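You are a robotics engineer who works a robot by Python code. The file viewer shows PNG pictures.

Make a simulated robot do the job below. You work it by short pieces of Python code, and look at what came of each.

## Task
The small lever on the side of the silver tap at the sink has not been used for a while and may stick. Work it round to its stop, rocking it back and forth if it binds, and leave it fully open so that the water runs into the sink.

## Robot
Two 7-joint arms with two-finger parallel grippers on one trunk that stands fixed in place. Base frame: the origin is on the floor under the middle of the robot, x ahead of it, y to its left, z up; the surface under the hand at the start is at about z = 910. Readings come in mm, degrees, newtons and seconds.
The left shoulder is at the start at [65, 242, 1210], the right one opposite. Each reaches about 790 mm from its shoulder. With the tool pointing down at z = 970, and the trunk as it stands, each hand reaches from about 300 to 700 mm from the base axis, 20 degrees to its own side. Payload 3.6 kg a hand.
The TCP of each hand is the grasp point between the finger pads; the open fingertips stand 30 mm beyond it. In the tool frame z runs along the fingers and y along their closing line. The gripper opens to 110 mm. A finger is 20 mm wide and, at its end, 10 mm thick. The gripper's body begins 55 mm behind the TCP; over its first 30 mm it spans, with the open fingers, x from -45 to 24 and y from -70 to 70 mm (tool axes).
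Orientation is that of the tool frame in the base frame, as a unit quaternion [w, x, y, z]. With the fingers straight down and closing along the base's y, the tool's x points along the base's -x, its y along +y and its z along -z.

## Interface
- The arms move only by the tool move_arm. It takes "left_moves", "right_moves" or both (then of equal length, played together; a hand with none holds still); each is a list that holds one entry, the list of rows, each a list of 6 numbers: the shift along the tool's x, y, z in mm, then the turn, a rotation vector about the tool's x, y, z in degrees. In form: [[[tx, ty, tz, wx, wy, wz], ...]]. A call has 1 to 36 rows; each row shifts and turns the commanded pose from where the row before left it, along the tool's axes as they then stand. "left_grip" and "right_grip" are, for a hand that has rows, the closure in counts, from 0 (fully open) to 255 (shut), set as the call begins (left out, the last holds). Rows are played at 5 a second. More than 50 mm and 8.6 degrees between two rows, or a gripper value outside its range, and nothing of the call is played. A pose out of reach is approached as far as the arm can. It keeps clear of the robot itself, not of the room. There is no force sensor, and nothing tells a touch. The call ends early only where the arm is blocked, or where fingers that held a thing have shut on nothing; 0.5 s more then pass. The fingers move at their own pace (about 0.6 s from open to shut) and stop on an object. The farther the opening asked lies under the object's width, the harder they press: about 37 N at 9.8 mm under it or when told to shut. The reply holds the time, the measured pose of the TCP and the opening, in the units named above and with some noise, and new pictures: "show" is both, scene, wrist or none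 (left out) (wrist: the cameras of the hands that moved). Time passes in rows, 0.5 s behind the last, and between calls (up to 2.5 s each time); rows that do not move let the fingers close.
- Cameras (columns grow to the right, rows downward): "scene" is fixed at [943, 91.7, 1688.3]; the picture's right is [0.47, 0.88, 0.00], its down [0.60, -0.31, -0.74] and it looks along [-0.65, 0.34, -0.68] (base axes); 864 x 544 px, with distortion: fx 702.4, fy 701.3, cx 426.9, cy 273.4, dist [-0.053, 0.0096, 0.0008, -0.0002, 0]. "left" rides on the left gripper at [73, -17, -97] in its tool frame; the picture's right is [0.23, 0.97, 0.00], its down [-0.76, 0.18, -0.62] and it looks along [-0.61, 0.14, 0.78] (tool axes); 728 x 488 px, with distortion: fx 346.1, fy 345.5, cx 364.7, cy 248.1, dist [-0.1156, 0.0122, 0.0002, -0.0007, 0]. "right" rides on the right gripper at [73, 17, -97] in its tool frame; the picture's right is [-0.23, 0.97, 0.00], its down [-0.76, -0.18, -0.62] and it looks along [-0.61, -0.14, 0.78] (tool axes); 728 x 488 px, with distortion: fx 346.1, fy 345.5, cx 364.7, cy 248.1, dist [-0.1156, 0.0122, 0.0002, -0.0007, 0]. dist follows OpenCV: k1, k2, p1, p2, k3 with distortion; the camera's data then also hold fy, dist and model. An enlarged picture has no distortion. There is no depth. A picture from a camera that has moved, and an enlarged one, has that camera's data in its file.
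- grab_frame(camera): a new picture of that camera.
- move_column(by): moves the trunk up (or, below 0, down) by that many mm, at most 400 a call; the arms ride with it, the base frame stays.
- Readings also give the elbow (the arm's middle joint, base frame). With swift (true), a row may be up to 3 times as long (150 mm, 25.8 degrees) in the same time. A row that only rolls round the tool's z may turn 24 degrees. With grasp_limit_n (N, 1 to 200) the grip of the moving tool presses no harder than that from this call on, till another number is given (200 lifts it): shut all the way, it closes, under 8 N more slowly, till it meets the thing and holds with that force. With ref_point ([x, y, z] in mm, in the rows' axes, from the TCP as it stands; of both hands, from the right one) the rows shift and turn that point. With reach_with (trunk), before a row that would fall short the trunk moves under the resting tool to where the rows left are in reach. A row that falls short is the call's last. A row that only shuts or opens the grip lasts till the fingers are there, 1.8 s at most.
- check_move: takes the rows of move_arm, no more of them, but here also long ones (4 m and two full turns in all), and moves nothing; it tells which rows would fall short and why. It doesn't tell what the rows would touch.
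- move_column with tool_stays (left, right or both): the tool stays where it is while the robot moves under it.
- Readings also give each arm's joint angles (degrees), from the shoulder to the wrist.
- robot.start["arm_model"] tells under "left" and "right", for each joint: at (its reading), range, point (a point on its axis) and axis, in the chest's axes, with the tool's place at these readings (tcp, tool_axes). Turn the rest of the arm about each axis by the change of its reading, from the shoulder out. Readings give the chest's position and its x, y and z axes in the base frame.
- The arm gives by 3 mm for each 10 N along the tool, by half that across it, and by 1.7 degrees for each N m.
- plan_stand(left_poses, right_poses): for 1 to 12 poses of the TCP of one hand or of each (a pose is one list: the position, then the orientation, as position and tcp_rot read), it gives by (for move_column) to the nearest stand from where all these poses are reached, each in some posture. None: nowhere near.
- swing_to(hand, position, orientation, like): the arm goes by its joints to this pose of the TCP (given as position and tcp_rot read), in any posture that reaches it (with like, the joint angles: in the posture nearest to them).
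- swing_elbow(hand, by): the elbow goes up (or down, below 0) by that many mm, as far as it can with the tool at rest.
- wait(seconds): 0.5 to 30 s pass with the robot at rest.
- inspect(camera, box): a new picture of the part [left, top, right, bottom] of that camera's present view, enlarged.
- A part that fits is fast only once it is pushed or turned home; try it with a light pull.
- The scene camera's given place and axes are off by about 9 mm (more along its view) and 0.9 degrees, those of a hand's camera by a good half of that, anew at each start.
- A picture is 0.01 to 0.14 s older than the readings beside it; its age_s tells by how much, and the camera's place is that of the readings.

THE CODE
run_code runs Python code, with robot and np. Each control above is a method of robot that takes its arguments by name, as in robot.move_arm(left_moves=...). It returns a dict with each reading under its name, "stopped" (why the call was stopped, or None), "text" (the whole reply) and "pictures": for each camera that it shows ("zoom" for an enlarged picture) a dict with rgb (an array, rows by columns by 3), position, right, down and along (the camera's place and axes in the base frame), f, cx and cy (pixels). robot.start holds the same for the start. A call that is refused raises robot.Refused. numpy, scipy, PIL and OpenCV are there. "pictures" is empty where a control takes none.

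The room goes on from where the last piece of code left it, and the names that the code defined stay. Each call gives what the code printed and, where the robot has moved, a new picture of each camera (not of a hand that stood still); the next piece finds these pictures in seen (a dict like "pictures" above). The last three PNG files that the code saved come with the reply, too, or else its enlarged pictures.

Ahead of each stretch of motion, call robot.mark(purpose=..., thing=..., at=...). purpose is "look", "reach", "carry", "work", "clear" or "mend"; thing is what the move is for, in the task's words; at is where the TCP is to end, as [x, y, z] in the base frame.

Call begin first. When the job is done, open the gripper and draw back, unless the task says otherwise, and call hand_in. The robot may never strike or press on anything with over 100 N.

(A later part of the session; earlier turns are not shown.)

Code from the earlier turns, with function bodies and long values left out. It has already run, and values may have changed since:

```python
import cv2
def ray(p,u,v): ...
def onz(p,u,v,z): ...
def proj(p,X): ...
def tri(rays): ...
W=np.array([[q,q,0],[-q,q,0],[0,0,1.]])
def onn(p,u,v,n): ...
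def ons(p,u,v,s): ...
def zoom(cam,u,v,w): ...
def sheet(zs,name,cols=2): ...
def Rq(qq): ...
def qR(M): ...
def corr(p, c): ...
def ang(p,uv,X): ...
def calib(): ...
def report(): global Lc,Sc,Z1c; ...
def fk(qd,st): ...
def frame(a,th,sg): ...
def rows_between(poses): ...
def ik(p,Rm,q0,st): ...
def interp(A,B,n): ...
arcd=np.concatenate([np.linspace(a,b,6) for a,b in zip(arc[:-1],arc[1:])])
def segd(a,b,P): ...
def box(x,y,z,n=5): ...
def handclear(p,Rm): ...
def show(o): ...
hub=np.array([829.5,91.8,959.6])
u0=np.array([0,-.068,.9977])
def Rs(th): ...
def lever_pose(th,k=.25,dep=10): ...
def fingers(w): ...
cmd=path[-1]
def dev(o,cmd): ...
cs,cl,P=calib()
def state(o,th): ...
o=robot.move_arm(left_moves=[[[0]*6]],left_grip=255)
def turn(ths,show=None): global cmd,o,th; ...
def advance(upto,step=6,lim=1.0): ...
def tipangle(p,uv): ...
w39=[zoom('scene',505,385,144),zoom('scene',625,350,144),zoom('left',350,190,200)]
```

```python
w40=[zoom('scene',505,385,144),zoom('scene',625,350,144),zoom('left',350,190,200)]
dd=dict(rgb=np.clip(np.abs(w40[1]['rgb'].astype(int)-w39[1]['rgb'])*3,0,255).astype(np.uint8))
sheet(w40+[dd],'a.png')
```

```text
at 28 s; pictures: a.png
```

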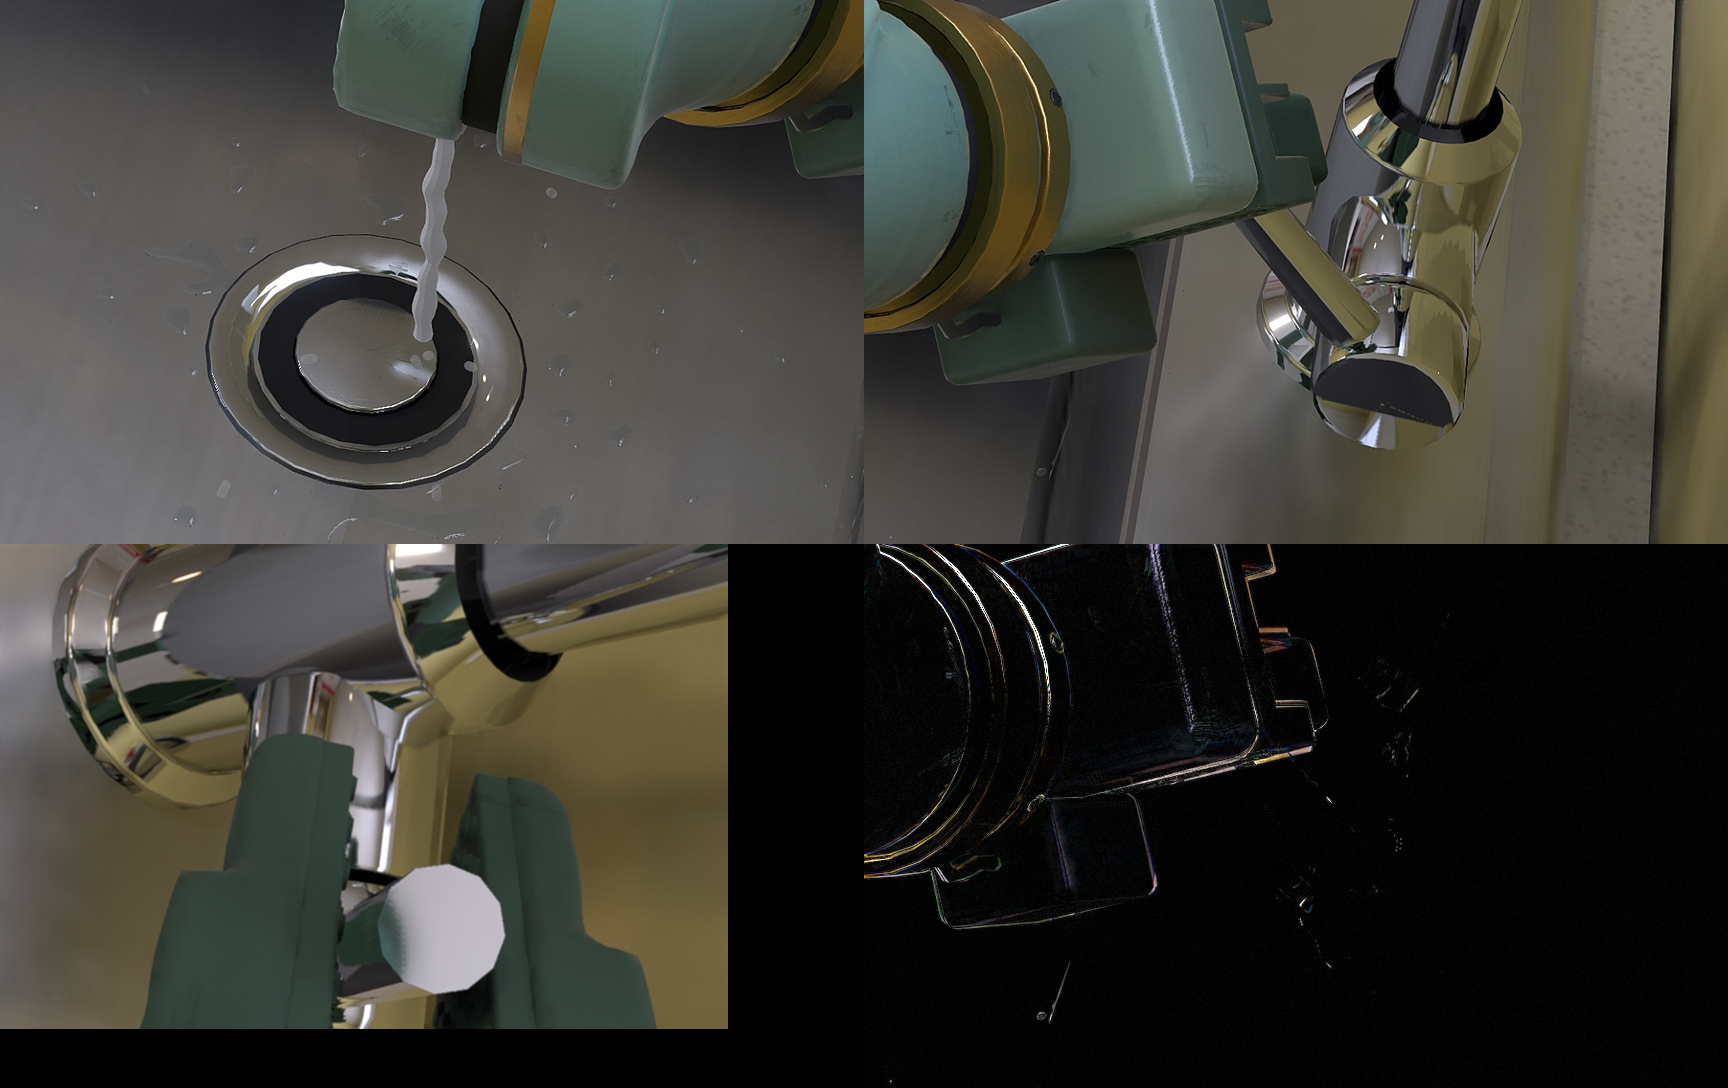

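```python
print(tipangle(w40[2],(441,929-544)))
zl=w40[1];zc=corr(zl,cs)
k=4
im=cv2.resize(zl['rgb'][190:370,350:550],None,fx=k,fy=k,interpolation=cv2.INTER_CUBIC)
hb=np.array([829.35,91.1,960.5])
outs=[]
for t in (39,40,45):
    a=im.copy()
    A=W.T@(hb+Rs(t).apply(P['root']-hb));B=W.T@(hb+Rs(t).apply(P['tip']-hb))
    nrm=np.cross(B-A,A-zc['position']);nrm/=np.linalg.norm(nrm)
    for sgn in (-1,1):
        pa=(proj(zc,A+sgn*5.8*nrm)-[350,190]+.5)*k;pb=(proj(zc,B+sgn*5.8*nrm)-[350,190]+.5)*k
        cv2.line(a,tuple(np.int32(pa)),tuple(np.int32(pb)),(255,0,0),1)
    outs.append(dict(rgb=a))
sheet(outs[:2],'a.png')
ww=[zoom('scene',524,235,144),robot.grab_frame(camera='right')['pictures']['right']]
sheet(ww,'b.png')
```

```text
(np.float64(39.3), np.float64(0.1))
at 28 s; pictures: a.png, b.png
```

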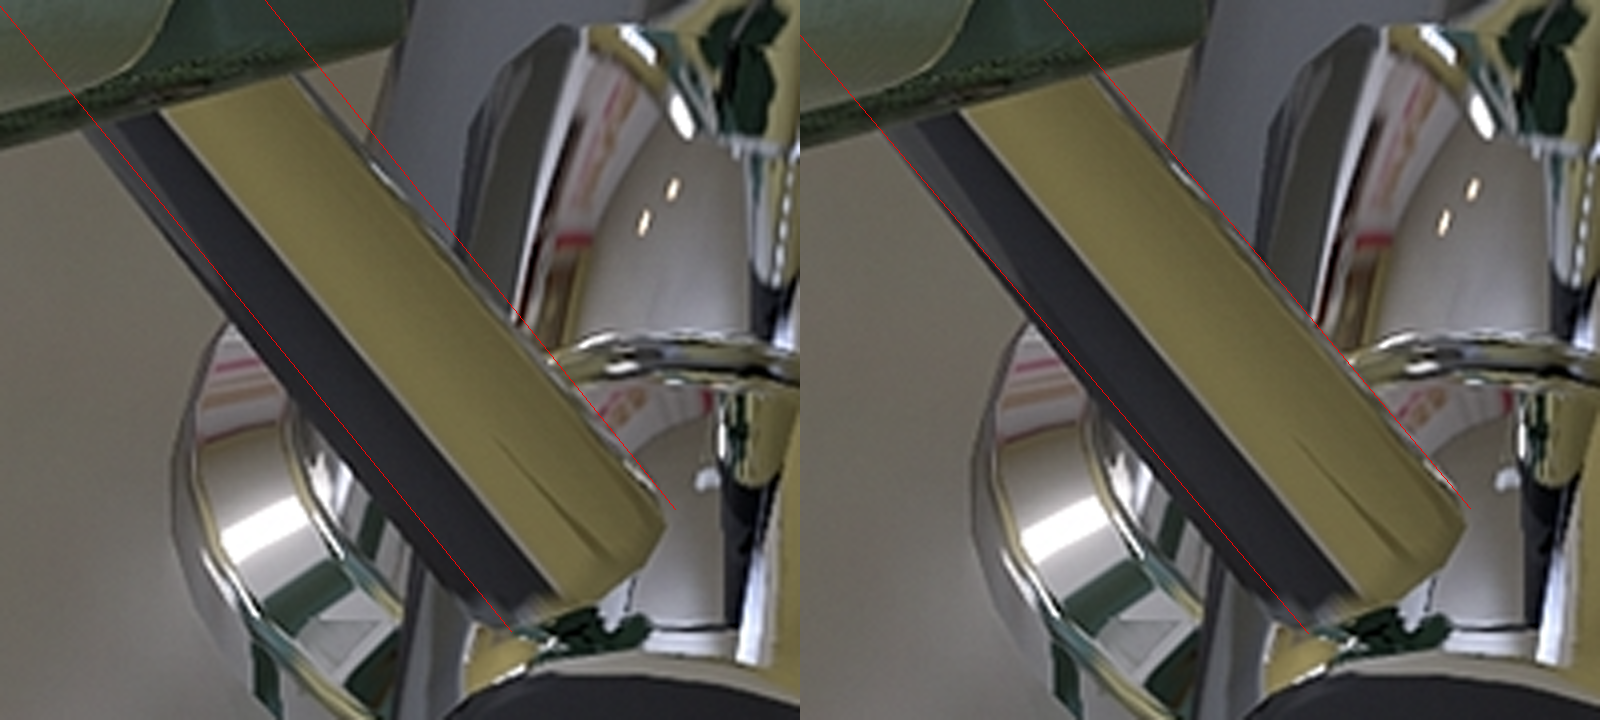

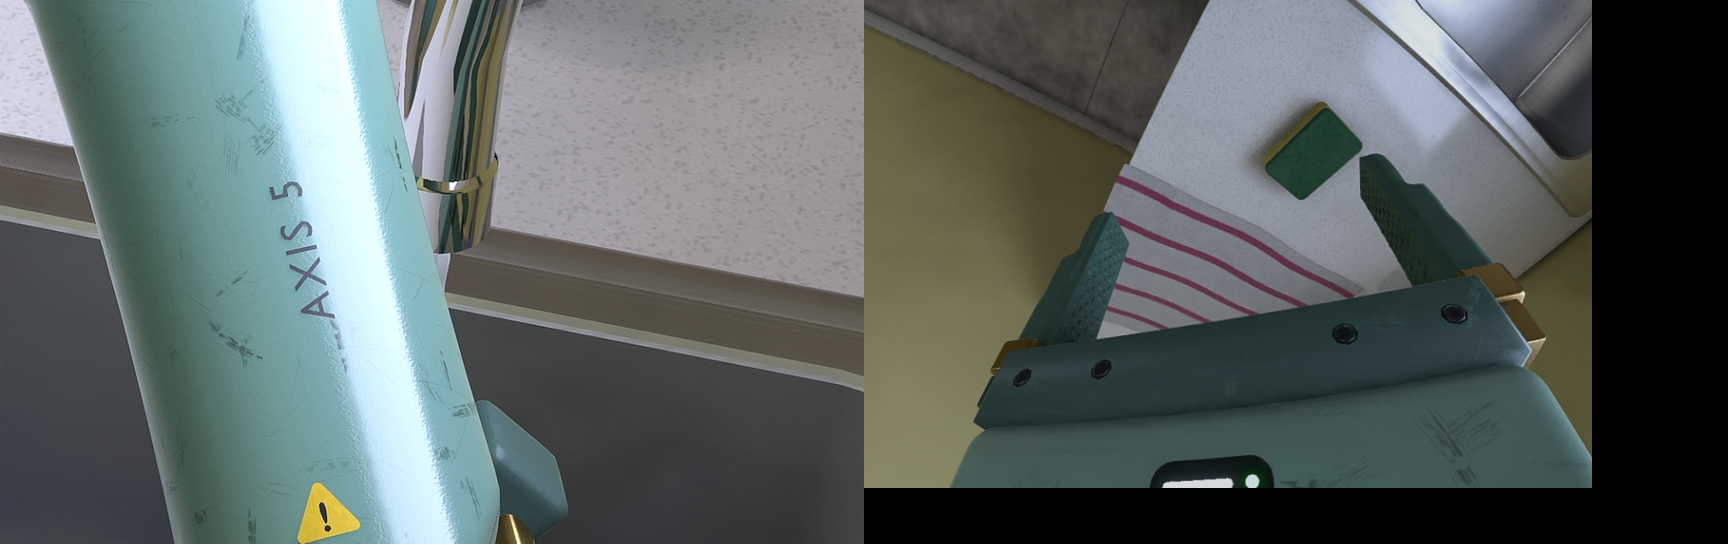

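```python
robot.mark(purpose='work',thing='small lever on the side of the tap (rock it where it binds)',at=[float(v) for v in lever_pose(44)[0]])
am,lag=turn([38,32.5,27,21.5,16,10.5,6,4,6,10.5,16,21.5,27,32.5,38,42,44.3])
if am<41.5 and not o['stopped']:
    am,lag=turn([39,33.5,39,44.3,44.3,39,33.5,39,44.3])
w41=[zoom('scene',505,385,144),zoom('scene',625,350,144),zoom('left',350,190,200)]
dd=dict(rgb=np.clip(np.abs(w41[1]['rgb'].astype(int)-w39[1]['rgb'])*3,0,255).astype(np.uint8))
sheet(w41+[dd],'a.png')
```

```text
t 31.9 cmd 44.3 meas 39.3 lag 7.0 rad 0.2 s -0.1 w 12.6 rot [0.68 0.64 1.83] fore 106 None
t 34.4 cmd 44.3 meas 39.3 lag 7.0 rad 0.4 s 0.1 w 12.6 rot [0.72 0.54 1.51] fore 105 None
at 34 s; pictures: scene, a.png
```

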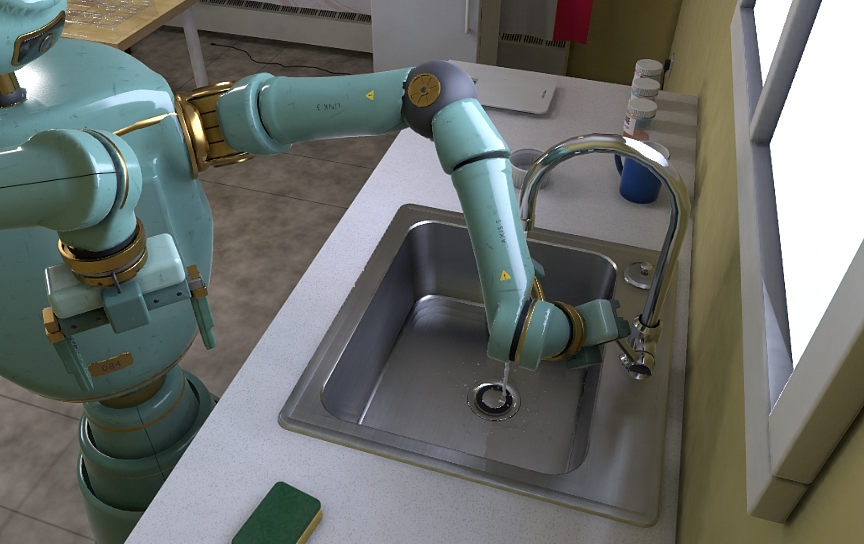

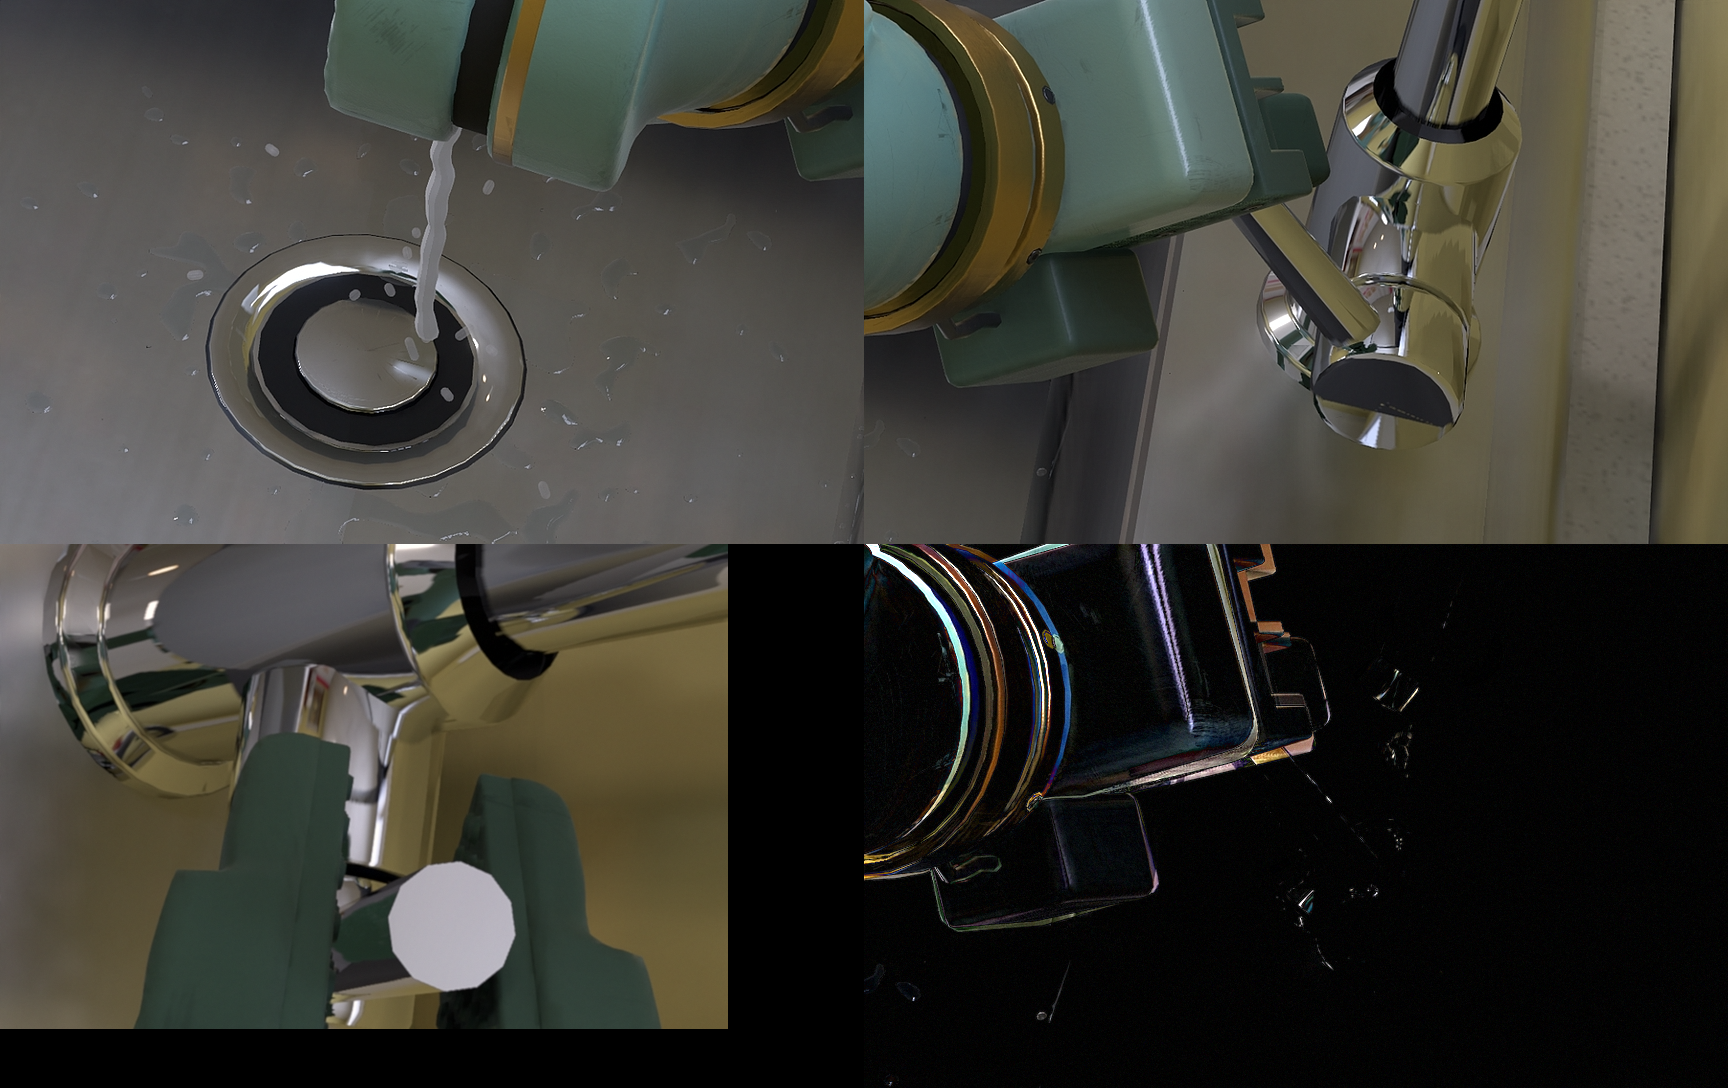

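```python
e0=lever_pose(40.3);ax=e0[1][:,2]
back=[(e0[0]-ax*d+np.array([0,0,up]),e0[1]) for d,up in ((8,0),(24,0),(46,1),(72,5),(98,13),(120,23),(134,31),(140,35))]
qq=np.array(o['left_joint angles'])
for p,Rm in [e0]+back:
    F=(fingers(41)@Rm.T+p)@W.T
    qq,e=ik(p,Rm,qq,o);pts=[W@x for x in fk(qq,o)[2]]
    print((W@p).round(),'pin',round(segd(hub,hub+106*Rs(40).apply(u0),F)-6),handclear(p,Rm),qq.round(),round(e,1),round(min(segd(pts[3],pts[4],arcd),segd(pts[4],pts[5],arcd))))
chk=robot.check_move(left_moves=[rows_between([cmd,e0]+back)])['text'];print(chk)
if 'every row' in chk:
    robot.mark(purpose='clear',thing='small lever on the side of the tap',at=[float(v) for v in back[-1][0]])
    o=robot.move_arm(left_moves=[rows_between([cmd,e0])],left_grip=160);cmd=e0;show(o)
    if o['left_gripper_width']>30:
        o=robot.move_arm(left_moves=[rows_between([cmd]+back)],show='both');cmd=back[-1];show(o)
    w42=[zoom('scene',560,290,420),zoom('scene',625,350,144)]
    dd=dict(rgb=np.clip(np.abs(w42[1]['rgb'].astype(int)-w41[1]['rgb'])*3,0,255).astype(np.uint8))
    sheet(w42+[dd],'a.png')
```

```text
[ 773.   80. 1026.] pin 14 (49, 94, 83) [ -55.  134.   22.   81.  100. -100.   31.] 0.0 103
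[ 769.   74. 1030.] pin 14 (52, 99, 87) [ -54.  134.   22.   82.  101. -101.   32.] 0.0 108
[ 760.   63. 1038.] pin 14 (60, 107, 95) [ -53.  136.   22.   83.  103. -103.   34.] 0.0 119
[ 749.   48. 1050.] pin 16 (74, 118, 107) [ -51.  138.   22.   85.  106. -106.   36.] 0.0 135
[ 735.   31. 1068.] pin 33 (93, 132, 125) [ -48.  140.   22.   87.  111. -108.   38.] 0.0 155
[ 722.   13. 1089.] pin 60 (112, 145, 146) [ -46.  143.   22.   89.  115. -111.   39.] 0.0 177
[ 710.   -2. 1111.] pin 86 (129, 157, 168) [ -43.  146.   22.   89.  120. -113.   40.] 0.0 198
[ 703.  -12. 1126.] pin 104 (140, 164, 183) [ -42.  147.   23.   89.  122. -116.   40.] 0.0 211
[ 700.  -16. 1133.] pin 112 (146, 167, 190) [ -41.  147.   24.   89.  124. -118.   41.] 0.0 214
every row is in reach
stopped None t 35.5 tcp [ 770.53   79.97 1027.1 ] w 41.4 q [-54.4, 134.0, 21.7, 80.9, 100.2, -100.4, 31.3] elbow [ 518.95  127.49 1294.2 ] chest [44.7, 0.6, 1213.6]
forearm to spout 105
stopped None t 37.5 tcp [ 698.06  -15.56 1133.  ] w 41.4 q [-45.5, 141.0, 34.1, 89.0, 123.5, -129.4, 46.6] elbow [ 499.01  104.02 1343.9 ] chest [45.4, 0.5, 1212.6]
forearm to spout 190
at 37 s; pictures: scene, left, a.png
```

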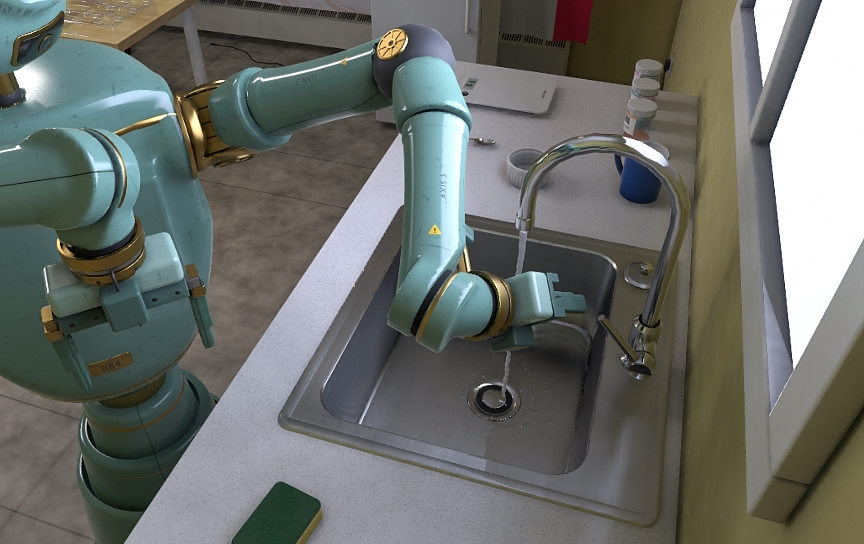

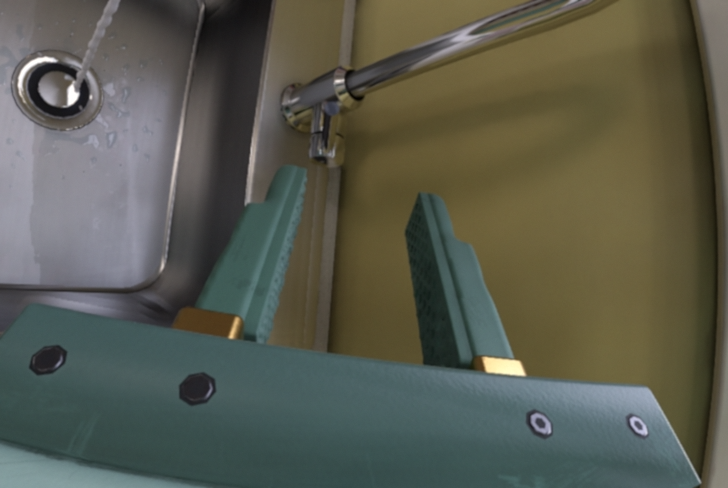

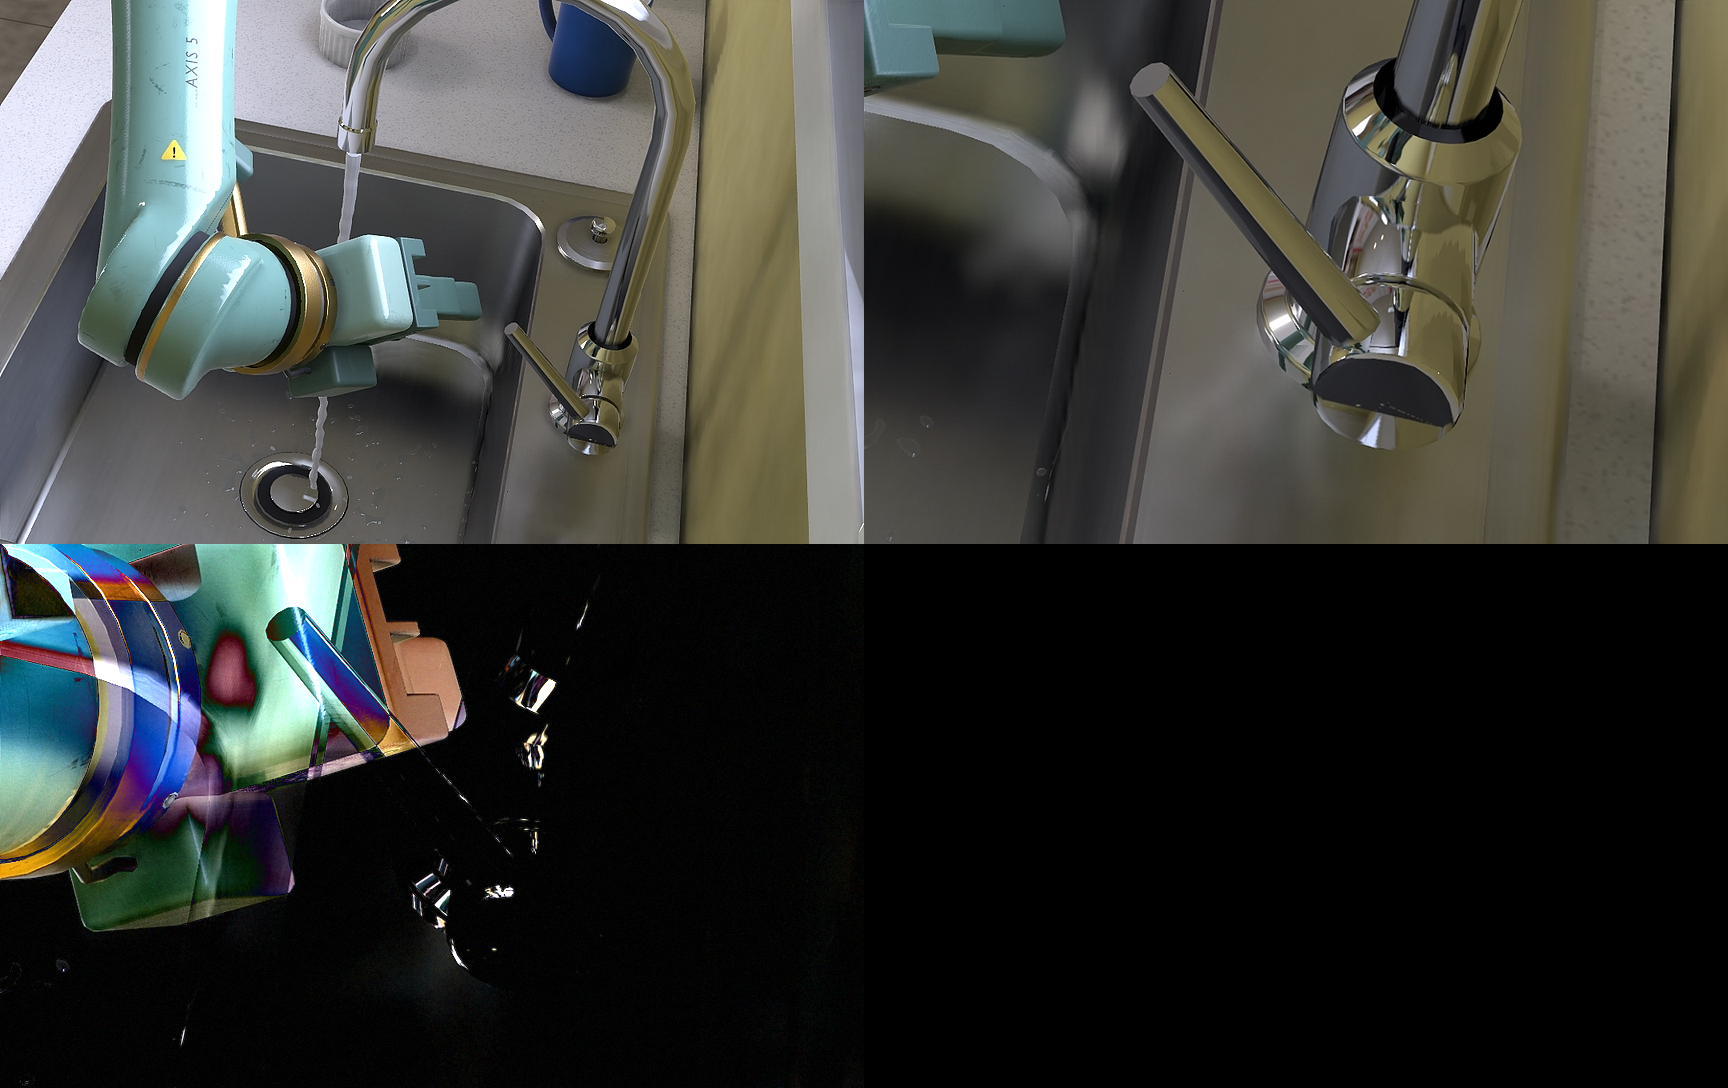

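Request:
hand_in()

```text
Handed in.
```

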